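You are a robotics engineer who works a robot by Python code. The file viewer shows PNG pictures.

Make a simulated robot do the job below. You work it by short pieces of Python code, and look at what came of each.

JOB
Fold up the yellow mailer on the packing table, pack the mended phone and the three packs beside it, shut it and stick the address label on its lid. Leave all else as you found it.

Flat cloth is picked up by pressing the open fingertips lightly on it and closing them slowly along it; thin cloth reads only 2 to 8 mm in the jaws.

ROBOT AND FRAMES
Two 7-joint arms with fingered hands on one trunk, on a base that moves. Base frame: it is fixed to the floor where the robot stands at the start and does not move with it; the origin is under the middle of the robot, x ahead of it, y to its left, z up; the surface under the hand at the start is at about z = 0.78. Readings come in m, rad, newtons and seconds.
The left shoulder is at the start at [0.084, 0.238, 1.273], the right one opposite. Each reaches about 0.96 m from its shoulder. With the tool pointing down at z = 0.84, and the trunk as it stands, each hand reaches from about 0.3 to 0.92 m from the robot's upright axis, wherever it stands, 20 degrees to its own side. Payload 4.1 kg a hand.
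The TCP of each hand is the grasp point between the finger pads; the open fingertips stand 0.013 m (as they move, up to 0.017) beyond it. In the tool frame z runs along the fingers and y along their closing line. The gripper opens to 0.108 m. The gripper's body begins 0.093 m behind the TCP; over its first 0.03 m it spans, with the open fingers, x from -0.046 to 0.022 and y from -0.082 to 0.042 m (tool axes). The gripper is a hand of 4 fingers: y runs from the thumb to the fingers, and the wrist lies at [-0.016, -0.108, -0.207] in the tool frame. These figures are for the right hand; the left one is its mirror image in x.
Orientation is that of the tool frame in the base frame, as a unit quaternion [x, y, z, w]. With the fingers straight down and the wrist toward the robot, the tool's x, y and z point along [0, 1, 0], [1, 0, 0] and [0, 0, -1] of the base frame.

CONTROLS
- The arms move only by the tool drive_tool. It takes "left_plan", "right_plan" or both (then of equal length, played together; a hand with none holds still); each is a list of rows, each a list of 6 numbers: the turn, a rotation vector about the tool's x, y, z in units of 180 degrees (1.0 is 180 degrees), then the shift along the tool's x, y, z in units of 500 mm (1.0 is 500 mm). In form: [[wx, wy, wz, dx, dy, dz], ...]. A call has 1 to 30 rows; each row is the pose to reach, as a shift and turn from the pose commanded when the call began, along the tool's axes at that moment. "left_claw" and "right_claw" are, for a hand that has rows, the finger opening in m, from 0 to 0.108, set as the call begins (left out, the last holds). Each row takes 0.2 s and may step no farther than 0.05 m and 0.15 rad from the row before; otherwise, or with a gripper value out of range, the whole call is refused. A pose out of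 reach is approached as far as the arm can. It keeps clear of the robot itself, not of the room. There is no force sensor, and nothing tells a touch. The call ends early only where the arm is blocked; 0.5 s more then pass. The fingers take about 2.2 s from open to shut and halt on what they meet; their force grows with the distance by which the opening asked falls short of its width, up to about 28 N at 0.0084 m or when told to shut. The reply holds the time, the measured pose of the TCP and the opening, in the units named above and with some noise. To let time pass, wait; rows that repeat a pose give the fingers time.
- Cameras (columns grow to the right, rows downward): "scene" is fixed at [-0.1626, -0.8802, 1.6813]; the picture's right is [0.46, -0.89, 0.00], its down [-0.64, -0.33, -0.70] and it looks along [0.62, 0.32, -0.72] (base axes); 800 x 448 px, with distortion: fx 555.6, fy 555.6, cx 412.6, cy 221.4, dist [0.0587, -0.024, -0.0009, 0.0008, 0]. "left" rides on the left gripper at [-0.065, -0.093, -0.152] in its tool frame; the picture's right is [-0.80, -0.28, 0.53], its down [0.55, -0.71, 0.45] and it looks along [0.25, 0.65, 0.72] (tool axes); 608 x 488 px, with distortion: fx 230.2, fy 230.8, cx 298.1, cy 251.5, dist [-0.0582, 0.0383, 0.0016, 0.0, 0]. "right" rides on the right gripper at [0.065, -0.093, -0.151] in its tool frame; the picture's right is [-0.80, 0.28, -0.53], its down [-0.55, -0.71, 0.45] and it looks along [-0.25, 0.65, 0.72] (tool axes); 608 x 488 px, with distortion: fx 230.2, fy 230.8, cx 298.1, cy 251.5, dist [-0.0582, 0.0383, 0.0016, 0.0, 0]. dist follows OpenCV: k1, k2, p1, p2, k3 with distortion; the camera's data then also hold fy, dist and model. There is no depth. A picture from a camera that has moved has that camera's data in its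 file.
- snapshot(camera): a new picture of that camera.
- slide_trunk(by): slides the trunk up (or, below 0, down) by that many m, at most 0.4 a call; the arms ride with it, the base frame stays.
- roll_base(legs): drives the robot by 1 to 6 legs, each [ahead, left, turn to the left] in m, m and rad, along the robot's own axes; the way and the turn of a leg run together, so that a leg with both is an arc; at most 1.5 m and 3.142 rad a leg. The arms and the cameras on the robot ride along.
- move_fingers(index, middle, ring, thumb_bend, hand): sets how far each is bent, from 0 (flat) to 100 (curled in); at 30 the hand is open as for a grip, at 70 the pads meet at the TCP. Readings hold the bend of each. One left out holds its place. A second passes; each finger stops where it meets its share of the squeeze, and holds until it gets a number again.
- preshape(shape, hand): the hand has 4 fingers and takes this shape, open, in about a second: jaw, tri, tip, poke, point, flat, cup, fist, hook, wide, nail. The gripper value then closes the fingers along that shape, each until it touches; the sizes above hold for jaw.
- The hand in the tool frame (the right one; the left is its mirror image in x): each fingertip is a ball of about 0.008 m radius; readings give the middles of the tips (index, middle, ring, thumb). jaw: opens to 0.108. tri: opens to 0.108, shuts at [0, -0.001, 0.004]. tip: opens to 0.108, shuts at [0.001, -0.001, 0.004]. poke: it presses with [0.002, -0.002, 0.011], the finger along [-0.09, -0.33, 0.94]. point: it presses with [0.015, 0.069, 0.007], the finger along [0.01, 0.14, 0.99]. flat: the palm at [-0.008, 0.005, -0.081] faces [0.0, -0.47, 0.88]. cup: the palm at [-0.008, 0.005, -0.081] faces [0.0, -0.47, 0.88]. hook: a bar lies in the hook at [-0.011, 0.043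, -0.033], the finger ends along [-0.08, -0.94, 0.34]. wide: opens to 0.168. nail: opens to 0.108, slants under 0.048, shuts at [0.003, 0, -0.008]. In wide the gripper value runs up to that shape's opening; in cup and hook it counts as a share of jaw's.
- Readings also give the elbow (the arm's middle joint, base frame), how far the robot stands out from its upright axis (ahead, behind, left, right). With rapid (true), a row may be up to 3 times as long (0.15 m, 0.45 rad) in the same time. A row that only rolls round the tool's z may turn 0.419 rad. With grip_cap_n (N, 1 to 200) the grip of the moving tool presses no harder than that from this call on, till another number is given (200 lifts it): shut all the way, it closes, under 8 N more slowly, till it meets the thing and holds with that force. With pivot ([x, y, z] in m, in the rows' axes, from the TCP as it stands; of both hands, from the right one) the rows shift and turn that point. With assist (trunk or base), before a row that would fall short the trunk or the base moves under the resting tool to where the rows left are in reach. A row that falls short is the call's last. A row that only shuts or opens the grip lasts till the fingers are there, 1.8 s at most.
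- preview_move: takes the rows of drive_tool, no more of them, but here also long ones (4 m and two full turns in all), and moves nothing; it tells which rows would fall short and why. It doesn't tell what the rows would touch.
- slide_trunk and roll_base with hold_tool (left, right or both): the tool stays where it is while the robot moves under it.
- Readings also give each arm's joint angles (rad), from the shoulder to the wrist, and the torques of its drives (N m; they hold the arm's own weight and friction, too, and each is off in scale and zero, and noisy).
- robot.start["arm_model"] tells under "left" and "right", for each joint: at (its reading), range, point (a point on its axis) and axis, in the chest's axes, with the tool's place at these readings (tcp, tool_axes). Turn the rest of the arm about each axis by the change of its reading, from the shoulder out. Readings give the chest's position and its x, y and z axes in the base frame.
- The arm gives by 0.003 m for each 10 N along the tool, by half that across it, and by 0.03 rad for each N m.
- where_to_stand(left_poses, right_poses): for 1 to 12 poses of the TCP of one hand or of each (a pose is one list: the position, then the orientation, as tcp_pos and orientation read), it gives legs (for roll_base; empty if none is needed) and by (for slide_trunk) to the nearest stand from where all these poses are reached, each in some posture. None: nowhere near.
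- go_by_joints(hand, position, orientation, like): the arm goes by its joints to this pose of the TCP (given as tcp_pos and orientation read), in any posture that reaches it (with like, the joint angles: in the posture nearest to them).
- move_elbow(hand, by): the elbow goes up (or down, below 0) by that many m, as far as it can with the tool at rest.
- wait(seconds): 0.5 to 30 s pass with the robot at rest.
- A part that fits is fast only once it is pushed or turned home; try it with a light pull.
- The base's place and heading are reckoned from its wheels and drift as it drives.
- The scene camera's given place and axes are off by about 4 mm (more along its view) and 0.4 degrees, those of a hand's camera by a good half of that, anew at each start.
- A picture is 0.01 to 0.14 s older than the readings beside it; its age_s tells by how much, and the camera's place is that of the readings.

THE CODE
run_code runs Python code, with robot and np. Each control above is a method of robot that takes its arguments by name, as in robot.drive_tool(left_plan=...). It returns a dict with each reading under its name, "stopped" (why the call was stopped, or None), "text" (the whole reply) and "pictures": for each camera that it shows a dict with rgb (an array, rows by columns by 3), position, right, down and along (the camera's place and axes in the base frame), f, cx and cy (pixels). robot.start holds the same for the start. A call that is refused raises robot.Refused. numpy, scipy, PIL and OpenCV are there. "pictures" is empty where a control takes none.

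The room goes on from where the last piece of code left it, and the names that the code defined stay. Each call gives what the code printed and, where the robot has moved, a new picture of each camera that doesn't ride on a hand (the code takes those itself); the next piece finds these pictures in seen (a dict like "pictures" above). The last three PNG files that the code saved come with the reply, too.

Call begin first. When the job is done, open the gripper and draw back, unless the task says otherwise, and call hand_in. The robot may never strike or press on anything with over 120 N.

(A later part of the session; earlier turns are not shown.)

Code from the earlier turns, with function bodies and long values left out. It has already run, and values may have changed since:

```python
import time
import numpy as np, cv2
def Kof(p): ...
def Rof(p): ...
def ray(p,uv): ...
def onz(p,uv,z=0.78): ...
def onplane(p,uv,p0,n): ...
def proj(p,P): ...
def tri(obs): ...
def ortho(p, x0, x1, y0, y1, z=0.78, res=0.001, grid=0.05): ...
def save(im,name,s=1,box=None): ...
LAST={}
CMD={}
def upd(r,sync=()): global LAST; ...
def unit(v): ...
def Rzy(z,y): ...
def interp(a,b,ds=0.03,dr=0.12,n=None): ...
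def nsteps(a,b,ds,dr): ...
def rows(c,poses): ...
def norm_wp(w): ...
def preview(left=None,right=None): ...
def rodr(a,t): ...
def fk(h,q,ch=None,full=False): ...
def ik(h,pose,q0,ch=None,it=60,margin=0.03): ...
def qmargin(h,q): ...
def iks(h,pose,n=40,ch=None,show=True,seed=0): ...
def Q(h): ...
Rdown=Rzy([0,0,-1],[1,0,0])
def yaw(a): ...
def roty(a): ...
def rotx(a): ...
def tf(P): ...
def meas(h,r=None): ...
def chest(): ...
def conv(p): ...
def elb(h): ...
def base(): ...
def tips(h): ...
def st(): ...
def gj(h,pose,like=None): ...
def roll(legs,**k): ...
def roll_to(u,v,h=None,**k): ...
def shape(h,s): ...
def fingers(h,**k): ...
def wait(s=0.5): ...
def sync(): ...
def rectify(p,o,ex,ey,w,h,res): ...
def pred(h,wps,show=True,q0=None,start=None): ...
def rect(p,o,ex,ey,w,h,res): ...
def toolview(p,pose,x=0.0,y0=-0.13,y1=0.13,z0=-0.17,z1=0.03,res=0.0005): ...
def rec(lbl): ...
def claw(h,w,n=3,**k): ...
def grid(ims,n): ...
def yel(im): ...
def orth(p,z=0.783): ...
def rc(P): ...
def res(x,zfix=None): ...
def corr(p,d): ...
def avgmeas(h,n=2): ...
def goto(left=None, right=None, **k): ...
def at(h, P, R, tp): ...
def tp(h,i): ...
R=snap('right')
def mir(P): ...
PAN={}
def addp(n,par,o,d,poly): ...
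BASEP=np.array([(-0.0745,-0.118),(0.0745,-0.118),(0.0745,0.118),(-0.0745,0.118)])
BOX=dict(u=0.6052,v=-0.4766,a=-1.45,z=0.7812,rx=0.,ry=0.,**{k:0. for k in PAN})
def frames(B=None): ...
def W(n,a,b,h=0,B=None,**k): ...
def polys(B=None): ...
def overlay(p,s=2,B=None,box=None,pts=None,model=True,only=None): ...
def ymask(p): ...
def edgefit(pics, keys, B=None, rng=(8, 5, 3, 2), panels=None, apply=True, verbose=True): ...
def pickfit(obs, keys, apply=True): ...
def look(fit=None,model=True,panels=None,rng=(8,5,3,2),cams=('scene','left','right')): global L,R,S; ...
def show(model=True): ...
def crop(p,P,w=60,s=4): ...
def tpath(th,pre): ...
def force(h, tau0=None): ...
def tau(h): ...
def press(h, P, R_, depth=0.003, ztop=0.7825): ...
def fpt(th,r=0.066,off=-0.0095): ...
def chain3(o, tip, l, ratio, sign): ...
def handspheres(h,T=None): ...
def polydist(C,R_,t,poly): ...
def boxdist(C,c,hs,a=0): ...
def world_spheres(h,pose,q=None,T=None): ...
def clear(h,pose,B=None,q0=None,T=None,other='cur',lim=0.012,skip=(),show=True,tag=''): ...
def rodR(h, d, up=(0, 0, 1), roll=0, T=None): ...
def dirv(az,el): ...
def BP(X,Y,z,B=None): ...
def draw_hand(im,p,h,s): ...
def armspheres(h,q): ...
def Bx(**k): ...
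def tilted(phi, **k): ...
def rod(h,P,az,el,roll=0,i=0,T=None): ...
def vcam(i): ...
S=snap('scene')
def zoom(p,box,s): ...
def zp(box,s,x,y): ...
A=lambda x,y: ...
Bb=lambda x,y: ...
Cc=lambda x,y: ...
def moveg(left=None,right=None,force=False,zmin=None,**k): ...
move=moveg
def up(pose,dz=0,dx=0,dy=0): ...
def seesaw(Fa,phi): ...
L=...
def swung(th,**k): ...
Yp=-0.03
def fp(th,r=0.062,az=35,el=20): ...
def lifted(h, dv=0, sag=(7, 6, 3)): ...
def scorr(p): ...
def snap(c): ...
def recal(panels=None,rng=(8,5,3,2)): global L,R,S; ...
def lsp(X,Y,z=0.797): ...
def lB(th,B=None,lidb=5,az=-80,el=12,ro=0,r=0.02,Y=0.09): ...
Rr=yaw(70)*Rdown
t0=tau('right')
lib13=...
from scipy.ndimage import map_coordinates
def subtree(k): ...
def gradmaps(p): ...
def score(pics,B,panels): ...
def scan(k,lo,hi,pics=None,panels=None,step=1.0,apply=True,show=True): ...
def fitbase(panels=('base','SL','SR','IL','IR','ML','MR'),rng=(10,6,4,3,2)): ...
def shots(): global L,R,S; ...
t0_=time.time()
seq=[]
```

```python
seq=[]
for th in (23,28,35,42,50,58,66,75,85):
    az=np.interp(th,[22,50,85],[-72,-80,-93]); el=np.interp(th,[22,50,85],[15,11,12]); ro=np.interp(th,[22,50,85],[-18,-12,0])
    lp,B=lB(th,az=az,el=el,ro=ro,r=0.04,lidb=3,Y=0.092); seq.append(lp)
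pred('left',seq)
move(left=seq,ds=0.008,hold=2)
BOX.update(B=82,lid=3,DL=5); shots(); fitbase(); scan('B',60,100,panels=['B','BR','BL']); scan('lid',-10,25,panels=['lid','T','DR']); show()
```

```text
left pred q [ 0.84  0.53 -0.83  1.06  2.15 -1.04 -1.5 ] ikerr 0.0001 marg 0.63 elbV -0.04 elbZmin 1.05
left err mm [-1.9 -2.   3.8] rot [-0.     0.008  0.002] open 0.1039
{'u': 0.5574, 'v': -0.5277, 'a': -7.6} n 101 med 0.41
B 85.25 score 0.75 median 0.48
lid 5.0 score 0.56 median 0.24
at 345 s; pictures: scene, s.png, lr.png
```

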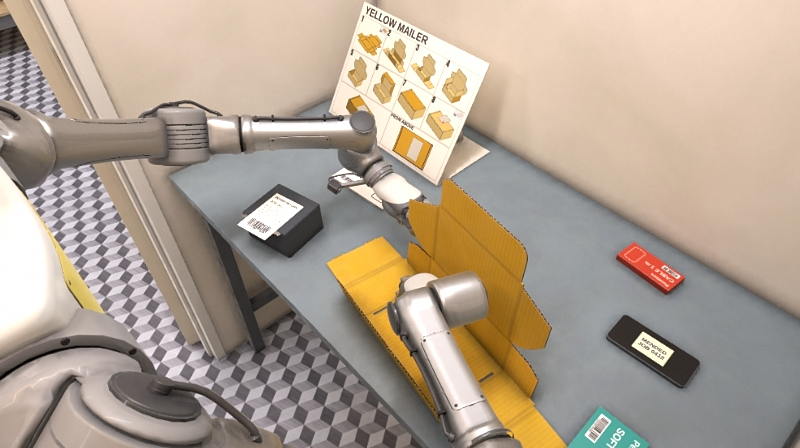

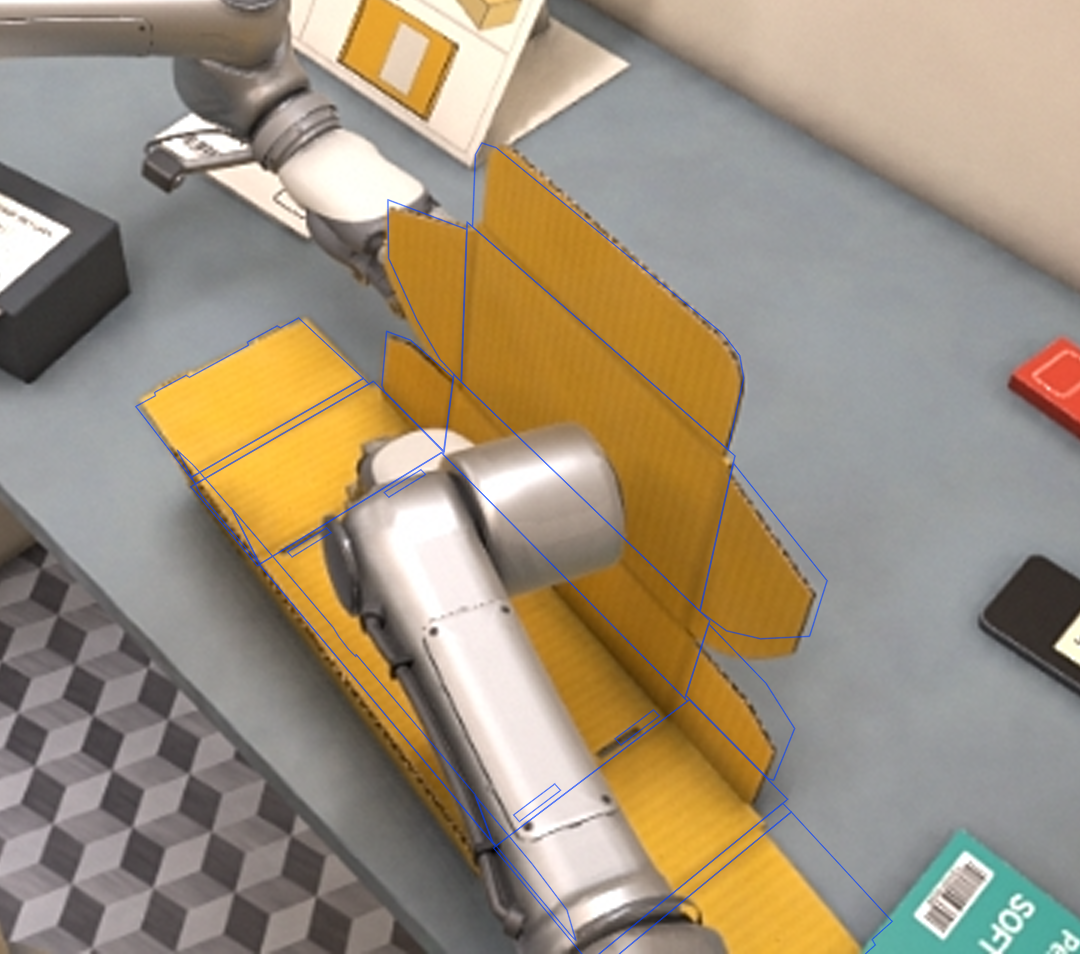

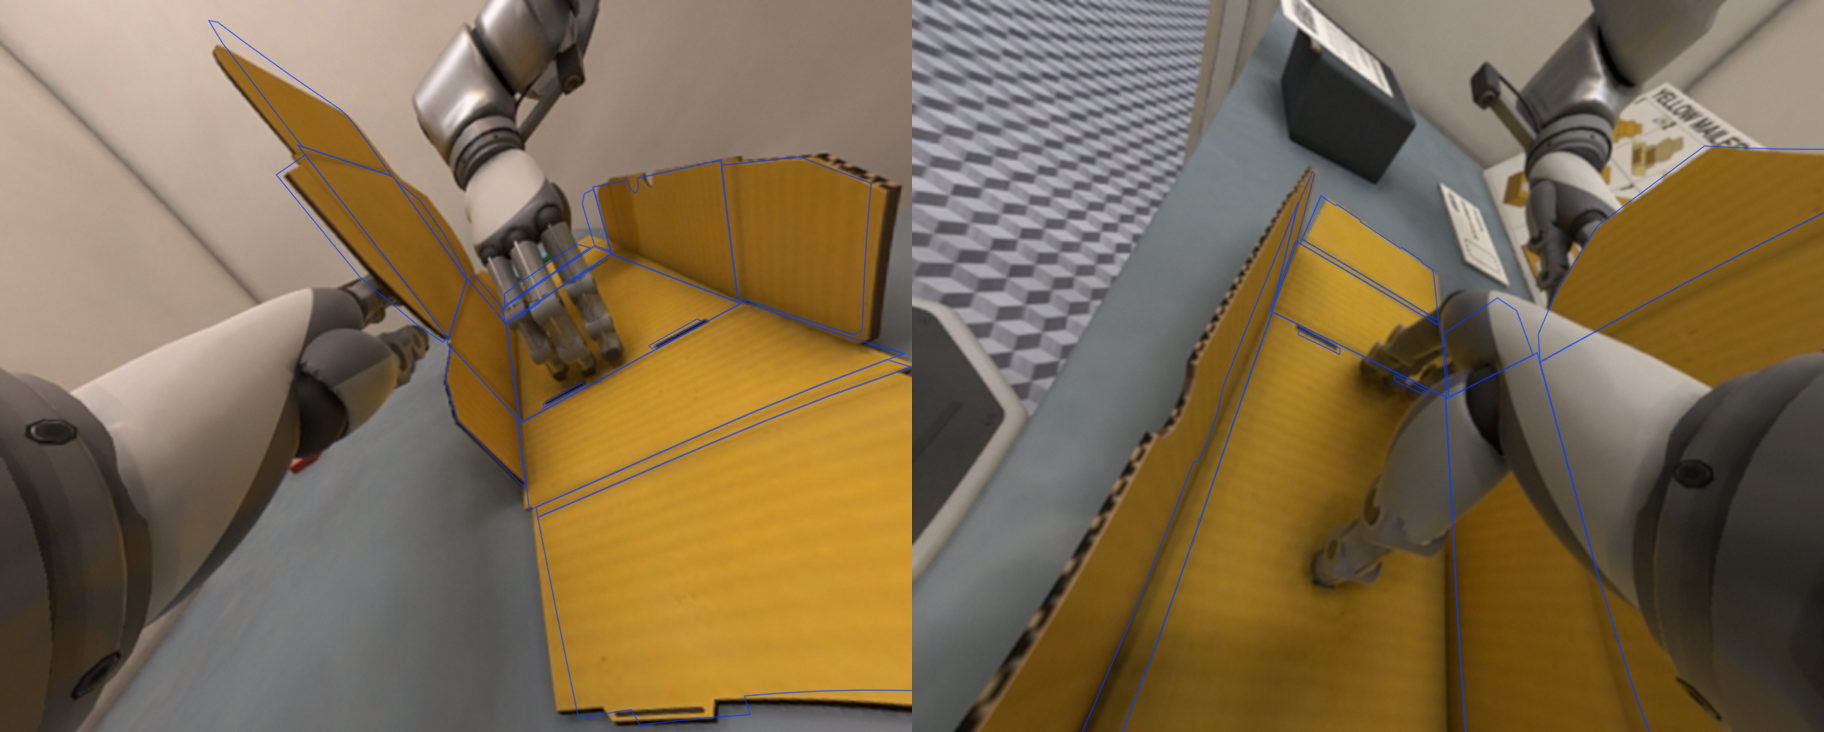

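```python
lib14=r'''
from scipy.optimize import minimize
def gradmaps(p,sig=1.0):
    key='G%.1f'%sig
    if key not in p:
        g=cv2.GaussianBlur(np.log(p['rgb'][...,:2].astype(np.float32).mean(2)+15),(0,0),1.0); M=cv2.GaussianBlur(ymask(p),(0,0),1.0)
        near=cv2.dilate((ymask(p)>0.5).astype(np.uint8),np.ones((5,5),np.uint8)).astype(np.float32)
        gy,gx=np.gradient(g); my,mx=np.gradient(M); out=[]
        for k in range(8):
            c,s=np.cos(k*np.pi/8),np.sin(k*np.pi/8)
            v=np.minimum(np.abs(gx*c+gy*s)*near/0.08,1)*0.5+np.minimum(np.abs(mx*c+my*s)/0.2,1)
            out.append(cv2.GaussianBlur(v.astype(np.float32),(0,0),sig)*np.sqrt(sig) if sig>1.01 else v)
        p[key]=np.array(out)
    return p[key]
def fproj(p,X):
    c=(X-p['position'])@Rof(p).T; ok=(c[:,2]>0.03)&(np.hypot(c[:,0],c[:,1])<1.8*c[:,2]); z=np.maximum(c[:,2],0.03)
    a=c[:,0]/z;b=c[:,1]/z; k1,k2,p1,p2,k3=p['dist']; r2=a*a+b*b; f=1+k1*r2+k2*r2*r2
    return np.c_[p['f']*(a*f+2*p1*a*b+p2*(r2+2*a*a))+p['cx'],p['fy']*(b*f+p1*(r2+2*b*b)+2*p2*a*b)+p['cy']],ok
_SM={}
def samples(n):
    if n not in _SM:
        if n=='base': P=BASEP; Ps=[P]+[np.array([[0.0235*sx,0.110*sy],[0.0545*sx,0.110*sy],[0.0545*sx,0.115*sy],[0.0235*sx,0.115*sy]]) for sx in (1,-1) for sy in (1,-1)]; E=[(Q_[i],Q_[(i+1)%4]) for Q_ in Ps[1:] for i in range(4)]
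        else: P=PAN[n][3]; E=[(P[i],P[i+1]) for i in range(len(P)-1)]
        X=[];D=[]
        for a,b in E:
            m=max(1,int(np.linalg.norm(b-a)/0.004)); f=((np.arange(m)+0.5)/m)[:,None]; X.append(a+(b-a)*f); D.append(np.tile(unit(b-a)*0.001,(m,1)))
        X=np.vstack(X);D=np.vstack(D); _SM[n]=(np.c_[X,np.zeros(len(X))],np.c_[D,np.zeros(len(D))])
    return _SM[n]
def score(pics,B,panels,sig=1.0):
    Fr=frames(B); X=np.vstack([Fr[n][1]+samples(n)[0]@Fr[n][0].T for n in panels]); D=np.vstack([samples(n)[1]@Fr[n][0].T for n in panels]); s=0
    for p in pics:
        G=gradmaps(p,sig); uv,ok=fproj(p,X); uv2,_=fproj(p,X+D); tg=(uv2-uv)[ok]; uv=uv[ok]
        if not ok.any(): continue
        k=np.round((np.arctan2(tg[:,0],-tg[:,1])%np.pi)/(np.pi/8)).astype(int)%8
        w=np.minimum(np.linalg.norm(tg,axis=1)*4/2.0,1.0)
        s+=(w*map_coordinates(G,[k,uv[:,1],uv[:,0]],order=1,cval=0)).sum()
    return s/len(X)
ALLP=['base']+[k for k in PAN if k[0]!='M']
def fitall(keys,pics=None,panels=None,sigs=(8,4,2,1.0),apply=True,verbose=True):
    pics=pics or [S,L,R]; panels=panels or ALLP; B=dict(BOX)
    for sig in sigs:
        for rep in range(2):
            for k in keys:
                stp=(0.0007 if k in 'uvz' else 0.25 if k in ('a','rx','ry') else 0.5)*max(sig/1.5,0.6)
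                pn=panels if k not in PAN else [n for n in subtree(k) if n in panels or n==k]
                A=B[k]+np.arange(-4,5)*stp; sc=[score(pics,{**B,k:a},pn,sig) for a in A]; i=int(np.argmax(sc)); v=A[i]
                if 0<i<8: v+=stp*0.5*(sc[i-1]-sc[i+1])/(sc[i-1]-2*sc[i]+sc[i+1]-1e-12)
                B[k]=float(v)
    if verbose: print({k:round(float(B[k]),4 if k in 'uvz' else 1) for k in keys},'score %.2f'%score(pics,B,panels))
    if apply: BOX.update(B)
    return B
'''
open('lib14.py','w').write(lib14); exec(lib14)
t0_=time.time()
BOX.update(a=-10,u=0.55,v=-0.53,F=75)
fitall(['u','v','a','B','F','lid','DL']); show(); print(time.time()-t0_, tips('right'))
```

```text
{'u': 0.55, 'v': -0.5246, 'a': -10.7, 'B': 83.6, 'F': 76.9, 'lid': 3.9, 'DL': 13.6} score 1.22
6.048559904098511 [[ 0.5667 -0.4227  0.7904]
 [ 0.5857 -0.4265  0.7911]
 [ 0.6016 -0.4345  0.7951]
 [ 0.5404 -0.539   0.7905]]
at 345 s; pictures: s.png, lr.png
```

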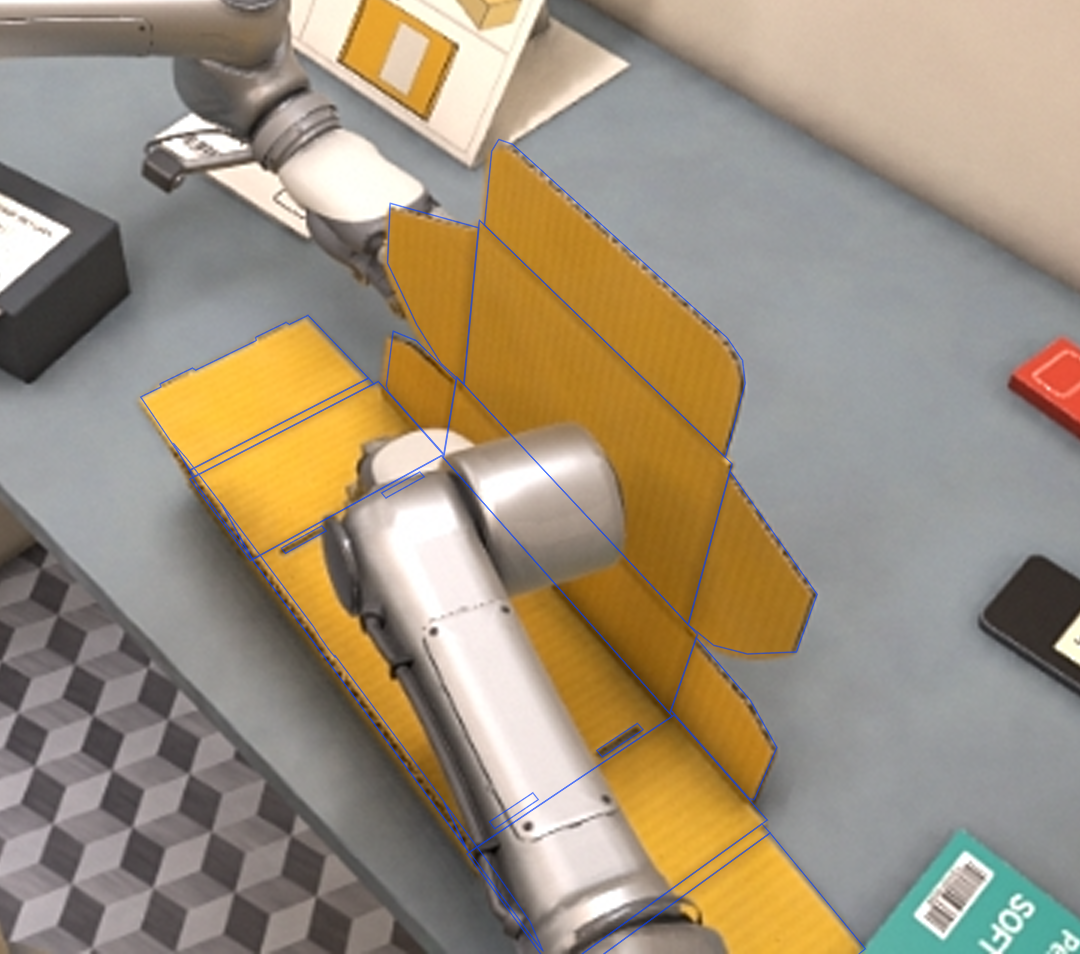

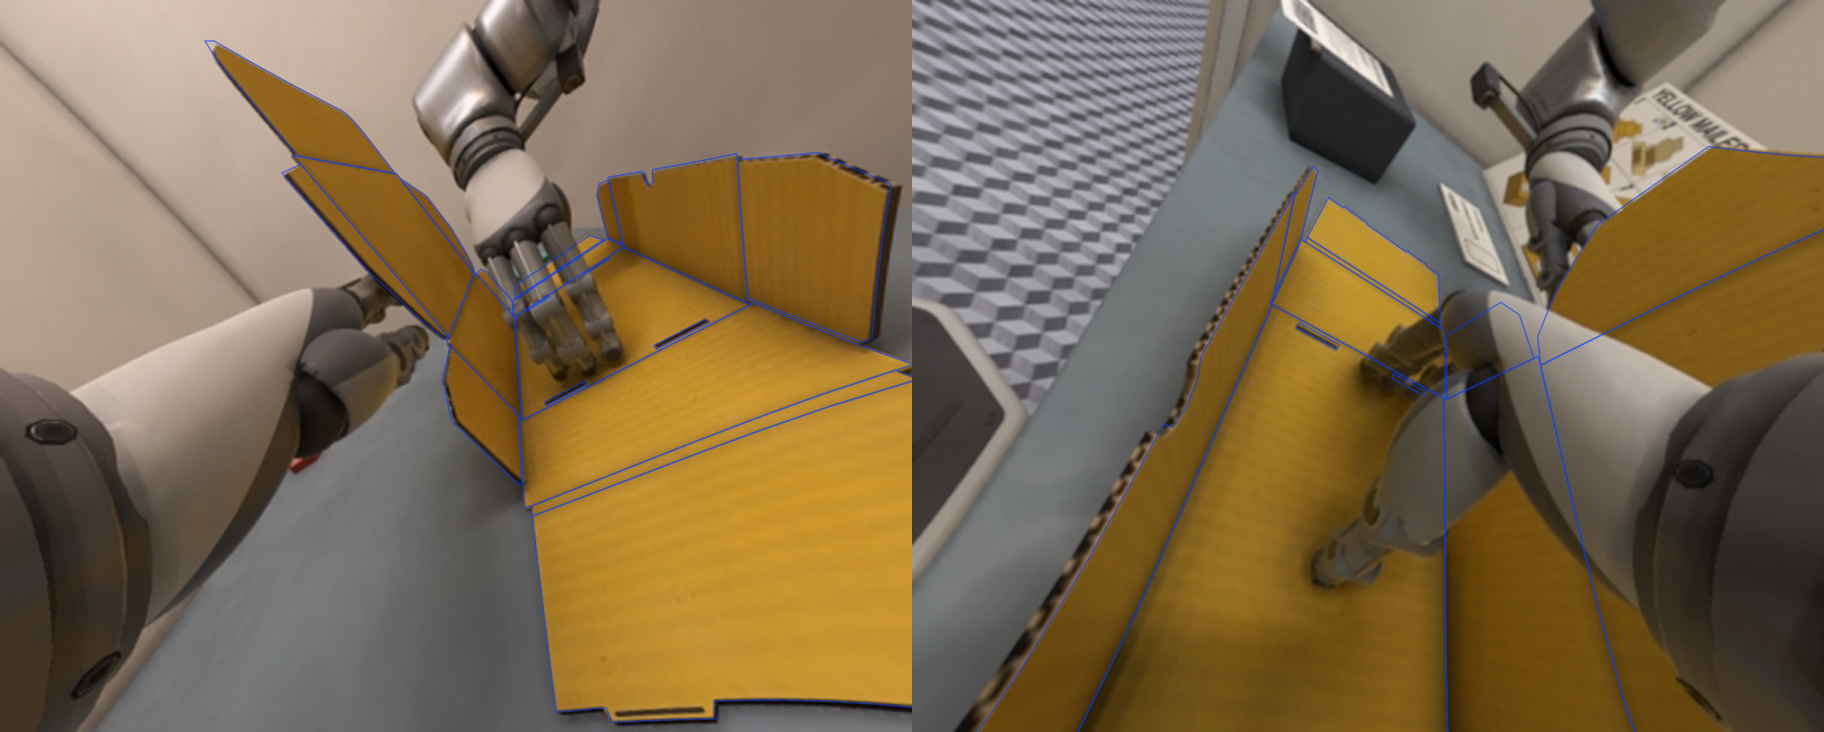

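```python
B0=dict(BOX); seq=[]
for th in (75,66,58,50,42,35):
    az=np.interp(th,[22,50,85],[-74,-84,-96]); el=np.interp(th,[22,50,85],[15,11,12]); ro=np.interp(th,[22,50,85],[-18,-12,0])
    lp,B=lB(th,az=az,el=el,ro=ro,r=0.04,lidb=0,Y=0.10); seq.append(lp)
move(left=seq,ds=0.01,hold=2)
BOX.update(lid=0,DL=4); shots(); scan('B',25,70,panels=['B','BR','BL','lid','T','DR']); fitall(['u','v','a','B','F','lid','DL'],sigs=(3,1.0)); show()
```

```text
left err mm [-3.3 -1.5  2. ] rot [-0.003 -0.003 -0.005] open 0.0
B 45.25 score 1.08 median 0.46
{'u': 0.5475, 'v': -0.5265, 'a': -10.7, 'B': 45.1, 'F': 77.7, 'lid': -0.3, 'DL': 11.1} score 1.26
at 349 s; pictures: scene, s.png, lr.png
```

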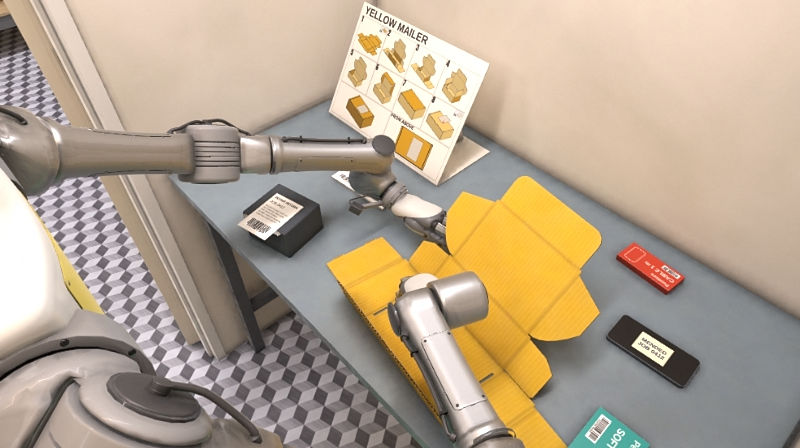

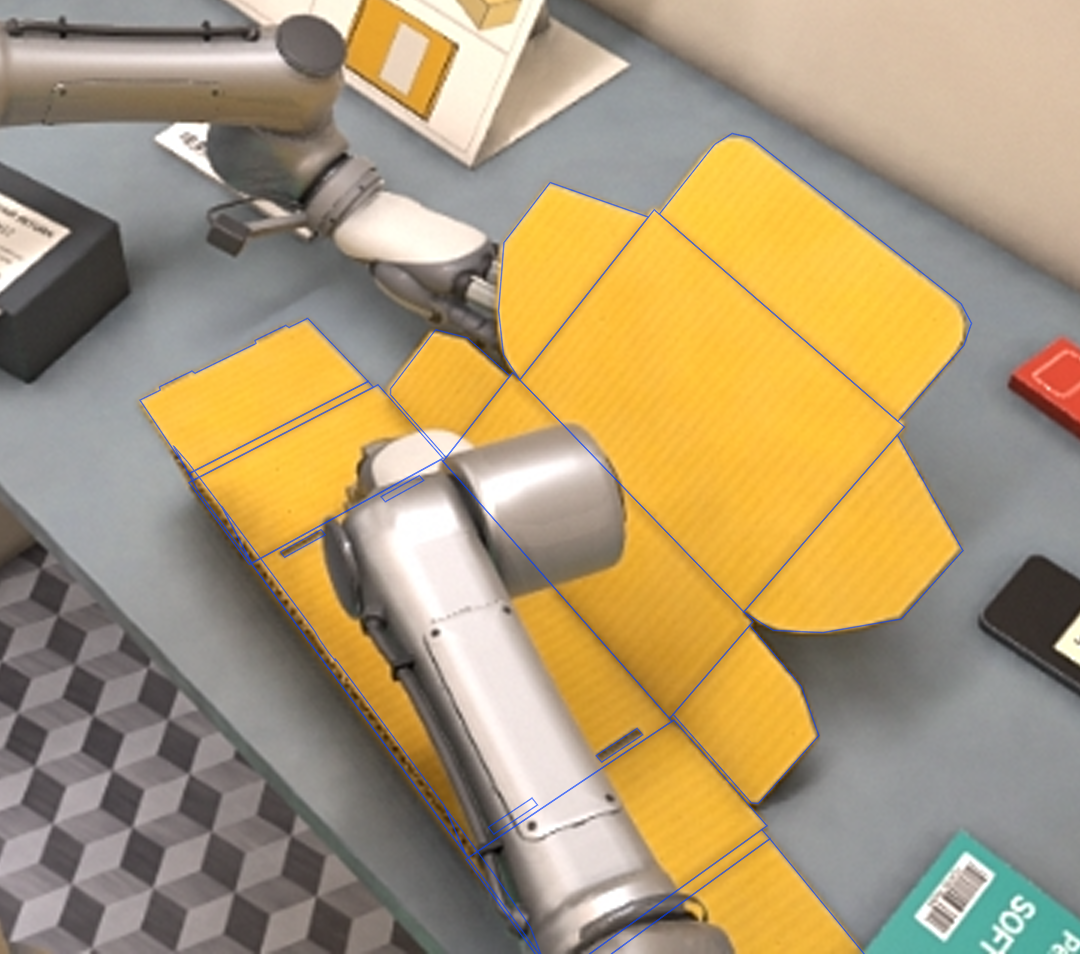

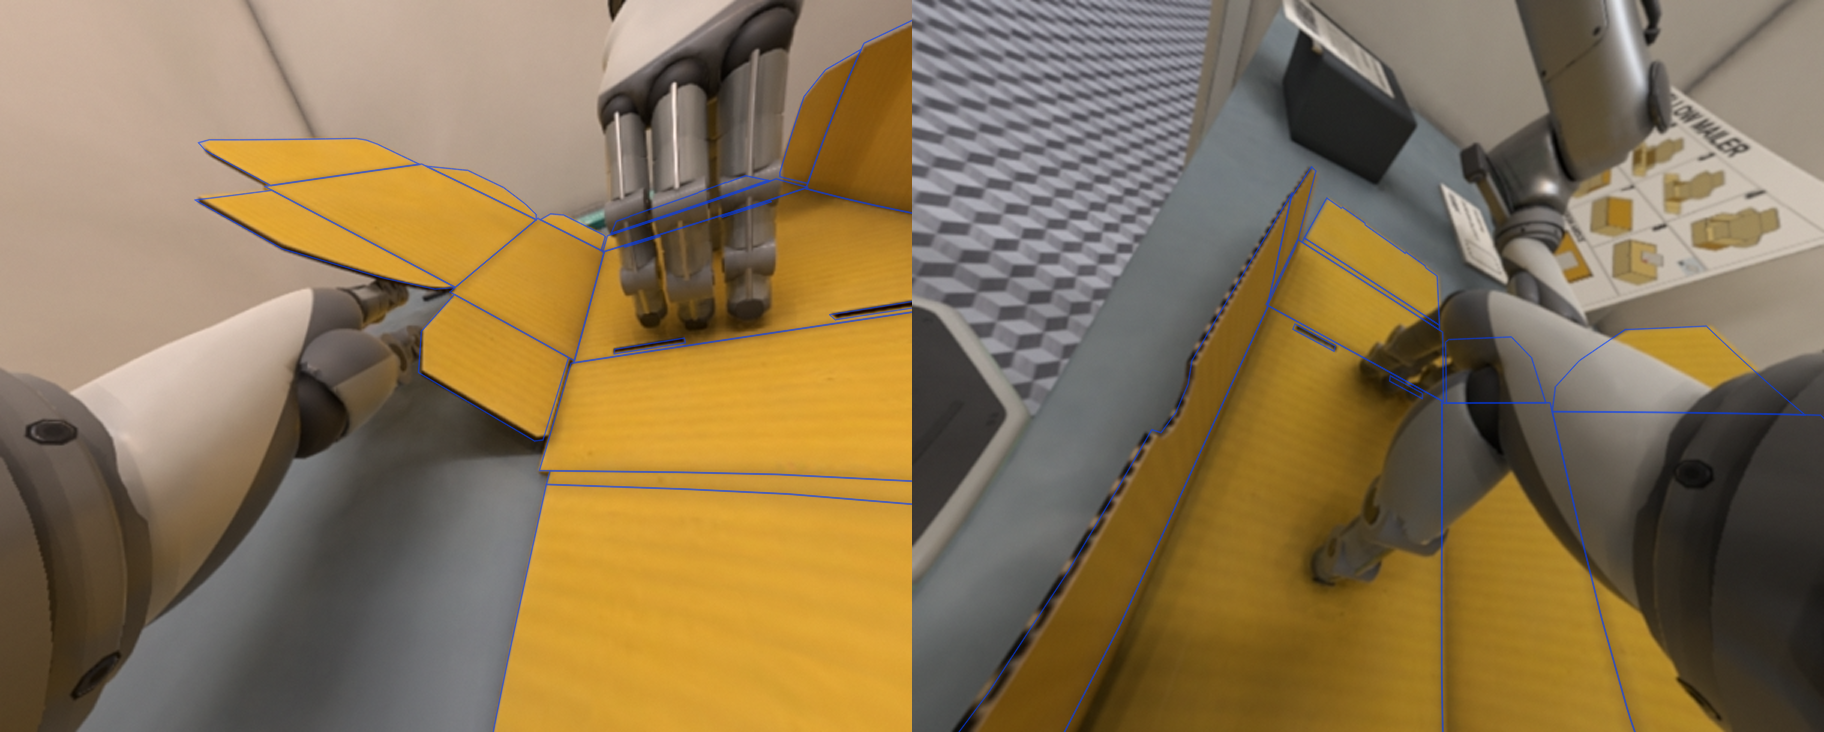

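```python
move(left=[up(CMD['left'],0.008,-0.01,0.10),([0.60,-0.22,0.95],yaw(-60)*Rdown)],quiet=True)
move(right=up(CMD['right'],0.11),quiet=True); claw('right',0.05)
def pinchF(B=None,r=0.055,Y=0.035,tilt=-8): 
    B=B or BOX; return (W('F',r,Y,B=B),yaw(B['a'])*roty(tilt)*Rdown)
g0=pinchF()
goto(right=[up(g0,0.07,-0.005),g0],quiet=True)
claw('right',0.0,n=4,grip_cap_n=10)
B2=Bx(u=0.565,v=-0.48,a=6)
move(right=[up(g0,0.003),up(pinchF(B2),0.003),pinchF(B2)],ds=0.008,dr=0.05,hold=1)
claw('right',0.05); move(right=[up(CMD['right'],0.06,-0.005),([0.45,-0.6,0.97],yaw(30)*roty(-10)*Rdown)],quiet=True)
BOX.update(B2); shots(); fitall(['u','v','a','B','F','lid','DL']); show()
```

```text
right err mm [ 1.9 -1.9  2.1] rot [ 0.001 -0.011 -0.003] open 0.0
right pred q [ 0.22 -0.4   0.19  2.51  0.09 -2.01 -0.66] ikerr 0.0207 marg 0.00 elbV -0.89 elbZmin 0.90
Traceback (most recent call last):
  File "code65", line 11, in <module>
    claw('right',0.05); move(right=[up(CMD['right'],0.06,-0.005),([0.45,-0.6,0.97],yaw(30)*roty(-10)*Rdown)],quiet=True)
                        ~~~~^^^^^^^^^^^^^^^^^^^^^^^^^^^^^^^^^^^^^^^^^^^^^^^^^^^^^^^^^^^^^^^^^^^^^^^^^^^^^^^^^^^^^^^^^^^^
RuntimeError: guard: right
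at 371 s; pictures: scene
```

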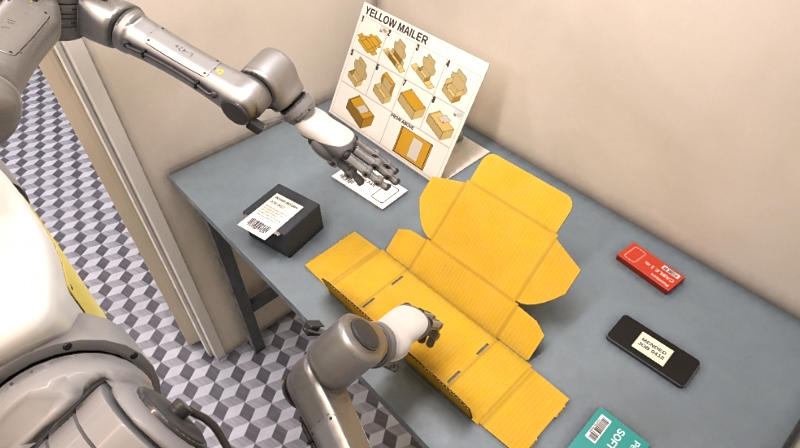

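```python
move(right=[up(CMD['right'],0.06,0.0),([0.50,-0.62,0.93],yaw(45)*Rdown)],quiet=True)
BOX.update(B2); shots(); fitall(['u','v','a','B','F','lid','DL']); show(); st()
TROD=np.array([[0.0123, 0.0956, -0.0156], [-0.0111, -0.0068, -0.0611], [-0.0273, -0.0097, -0.0679], [0.0117, 0.0389, -0.0373]])
Yp=-0.03
def fp(th,r=0.063,az=40): return rod('right',W('F',r,-Yp,-0.0095,F=th),az,20+max(0,th-70)*0.25,T=TROD)
for th in (65,100,137): clear('right',fp(th),Bx(F=th),T=TROD,lim=0.02,tag=str(th),other=None)
```

```text
right pred q [ 0.52  1.2  -0.89  2.38  0.81 -0.95  0.5 ] ikerr 0.0000 marg 0.09 elbV -0.98 elbZmin 0.96
Traceback (most recent call last):
  File "code66", line 2, in <module>
    move(right=[up(CMD['right'],0.06,0.0),([0.50,-0.62,0.93],yaw(45)*Rdown)],quiet=True)
    ~~~~^^^^^^^^^^^^^^^^^^^^^^^^^^^^^^^^^^^^^^^^^^^^^^^^^^^^^^^^^^^^^^^^^^^^^^^^^^^^^^^^
RuntimeError: guard: right
at 371 s; pictures: none, as the robot has not moved
```

```python
lib15=r'''
def elbow(h,by):
    c=CMD[h]; r=robot.move_elbow(hand=h,by=float(by)); upd(r,(h,)); return r
def travel(h,wps,trim=True,**k):
    lim=0.11 if h=='left' else -0.92
    sg=1 if h=='left' else -1
    for w in norm_wp(wps):
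        n=nsteps(CMD[h],w,0.08,0.45)
        for ps in interp(CMD[h],w,n=n):
            for tries in range(3):
                r=pred(h,ps,show=False)
                if sg*r['out']>sg*lim and sg*r['out']>sg*elb(h)[1]-0.005:
                    z0=elb(h)[2]; elbow(h,-0.05)
                    if abs(elb(h)[2]-z0)<0.01: break
                else: break
            move(**{h:ps},quiet=True,**k)
    if trim: goto(**{h:norm_wp(wps)[-1]},quiet=True)
'''
open('lib15.py','w').write(lib15); exec(lib15)
st()
travel('right',[up(CMD['right'],0.06,0.0),([0.50,-0.62,0.93],yaw(45)*Rdown)],trim=False)
BOX.update(B2); shots(); fitall(['u','v','a','B','F','lid','DL']); show(); st()
TROD=np.array([[0.0123, 0.0956, -0.0156], [-0.0111, -0.0068, -0.0611], [-0.0273, -0.0097, -0.0679], [0.0117, 0.0389, -0.0373]])
Yp=-0.03
def fp(th,r=0.063,az=40): return rod('right',W('F',r,-Yp,-0.0095,F=th),az,20+max(0,th-70)*0.25,T=TROD)
for th in (65,100,137): clear('right',fp(th),Bx(F=th),T=TROD,lim=0.02,tag=str(th),other=None)
```

```text
left [ 0.5985 -0.222   0.9493] z [ 0.   -0.01 -1.  ] y [ 0.5  -0.87  0.01] open 0.0 q [ 1.21  1.24 -1.52  2.1   1.26 -0.55  0.2 ] elb [0.34 0.12 1.28]
right [ 0.4847 -0.5251  0.8353] z [ 0.15  0.01 -0.99] y [0.98 0.1  0.15] open 0.0496 q [ 0.27  0.64 -1.08  2.23 -0.2  -1.42  1.18] elb [ 0.19 -0.85  0.95]
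base [ 0.011 -0.41  -0.637] chestz 1.262 t 370.6
{'u': 0.5656, 'v': -0.4903, 'a': 0.2, 'B': 44.1, 'F': 76.6, 'lid': -1.2, 'DL': 13.8} score 1.97
left [ 0.6    -0.2201  0.9506] z [ 0.   -0.01 -1.  ] y [ 0.5  -0.87  0.01] open 0.0 q [ 1.21  1.24 -1.52  2.1   1.26 -0.55  0.2 ] elb [0.35 0.13 1.28]
right [ 0.5006 -0.6206  0.9286] z [-0.   -0.01 -1.  ] y [ 0.71  0.71 -0.01] open 0.0498 q [ 0.21  0.64 -0.31  2.37  0.8  -1.54  0.07] elb [ 0.19 -0.86  0.96]
base [ 0.011 -0.41  -0.637] chestz 1.2611 t 375.4
65 right ik 0.000 marg 0.31 elb [-0.06 -0.81  0.94] | F-indexD 0
100 right ik 0.000 marg 0.27 elb [-0.02 -0.8   0.92] | F-indexD 1
137 right ik 0.000 marg 0.30 elb [ 0.04 -0.8   0.91] | F-indexD 0
at 375 s; pictures: scene, s.png, lr.png
```

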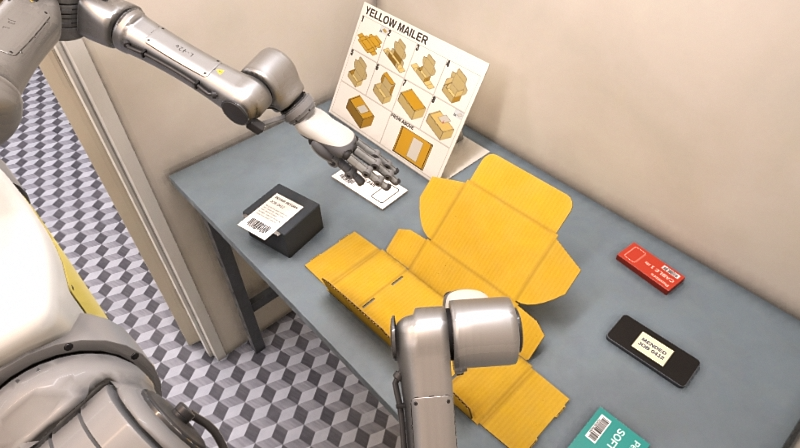

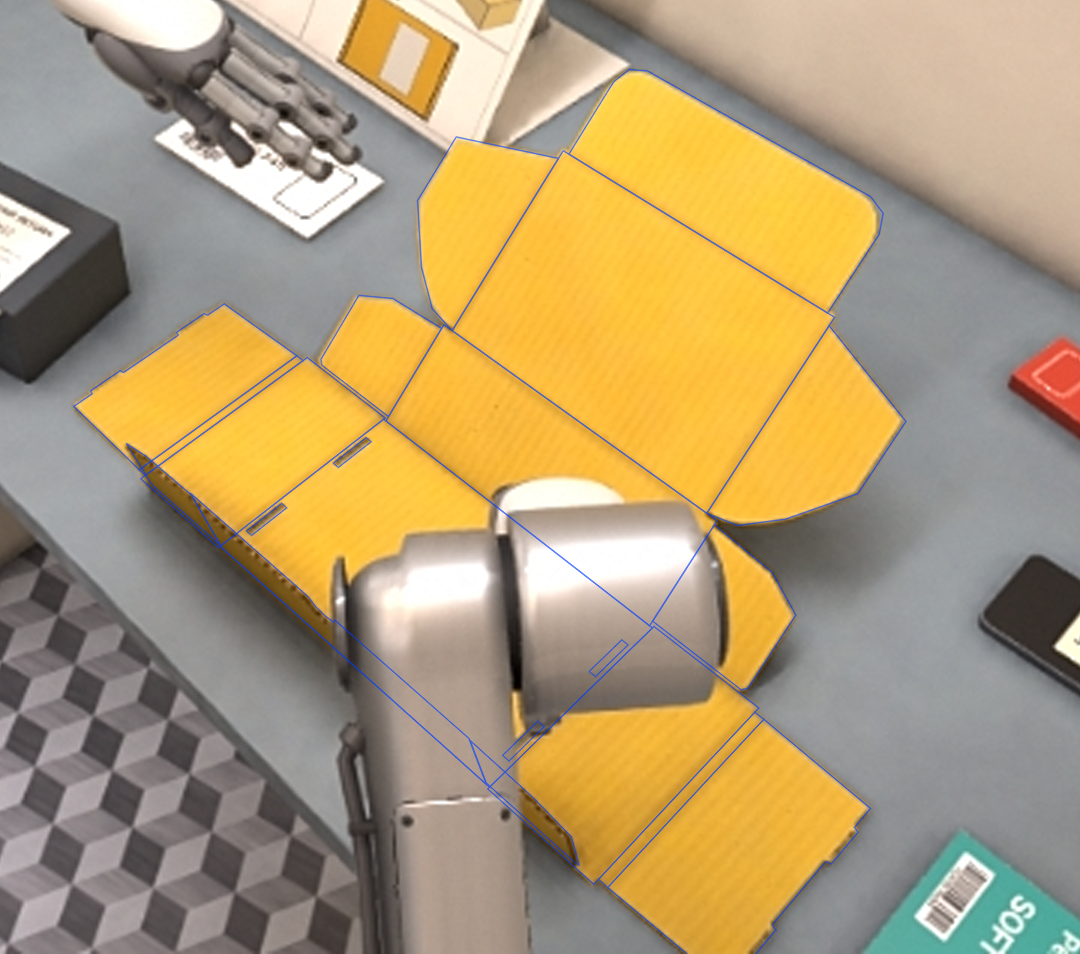

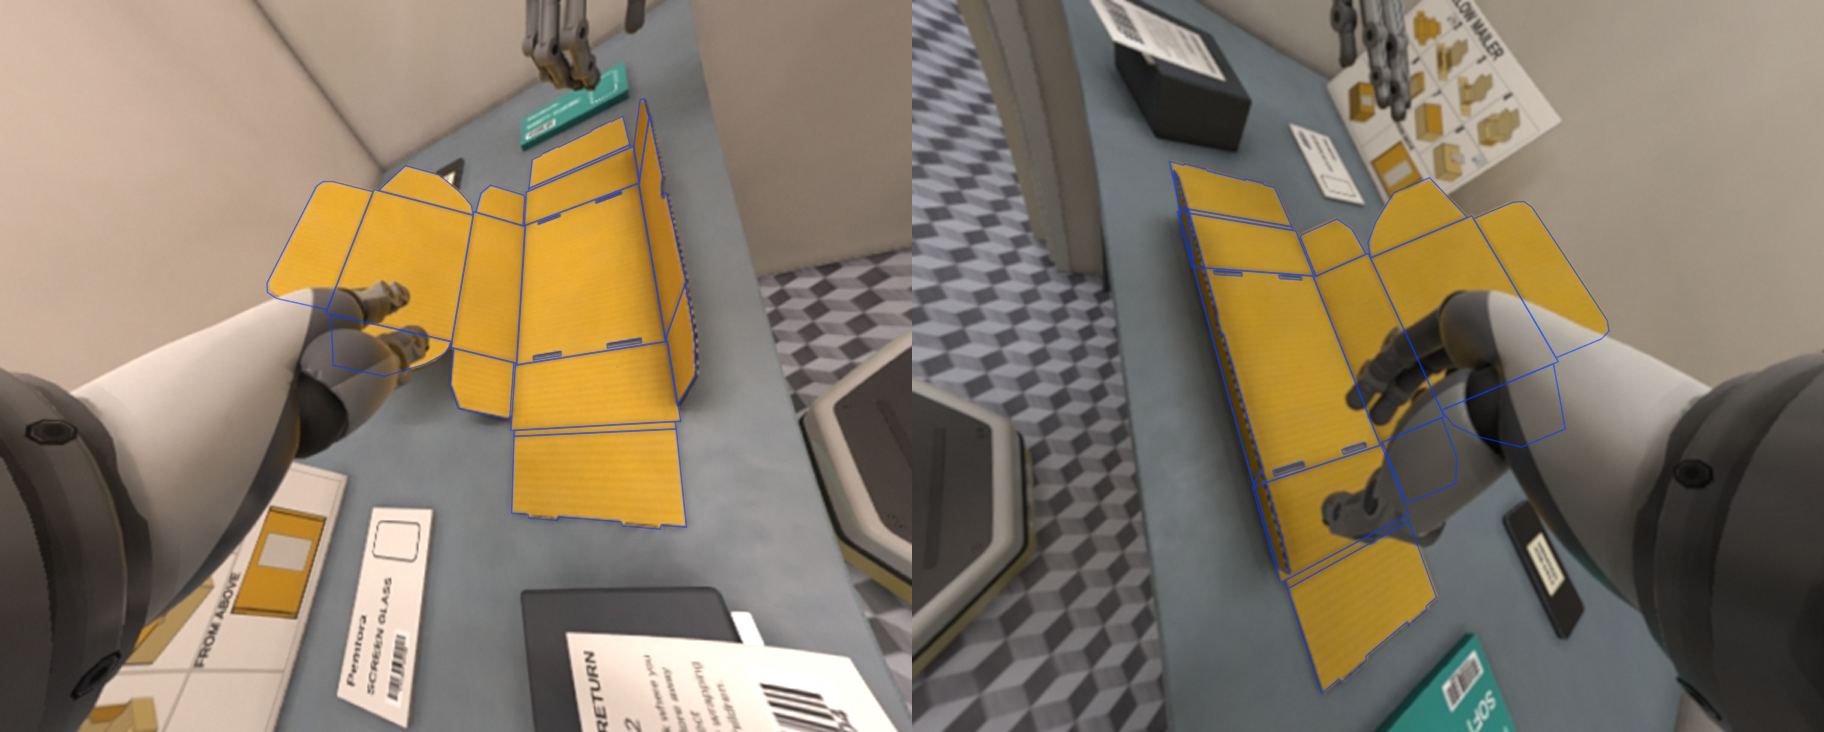

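```python
def setrod(h):
    shape(h,'point'); fingers(h,index=8,middle=100,ring=100,thumb_bend=100); wait(0.5)
shape('left','jaw'); claw('left',0.108)
a=BOX['a']; Rl=yaw(a-90)*Rdown
travel('left',[(BP(0.0,0.08,0.93),Rl),(BP(0.03,0.0,0.86),Rl)],trim=False); press('left',BP(0.03,0.0,0),Rl,0.0055)
setrod('right'); TROD=np.array(LAST['right_fingertips'])
travel('right',[up(fp(65,0.075),0.06,-0.03,-0.04),up(fp(62),0,-0.005)])
move(right=[fp(k) for k in list(np.arange(75,136,10))+[139]],ds=0.008,hold=2)
BOX['F']=135; shots(); fitall(['u','v','a','F'],sigs=(4,2,1.0)); save(np.hstack([overlay(L,1.5),overlay(R,1.5)]),'lr0'); wait(3)
move(right=[fp(k) for k in np.arange(125,64,-10)],ds=0.008,hold=1,quiet=True)
BOX['F']=90; shots(); fitall(['F'],sigs=(8,4,2,1.0)); show()
```

```text
left press force [ 0.8 -0.   7.8] tips z [0.7912 0.7912 0.7951 0.7917]
right err mm [1.7 0.3 0. ] rot [ 0.004 -0.008 -0.002] open 0.0484
{'u': 0.569, 'v': -0.4904, 'a': -0.8, 'F': 131.8} score 1.21
{'F': 99.1} score 1.25
at 406 s; pictures: scene, lr0.png, s.png, lr.png
```

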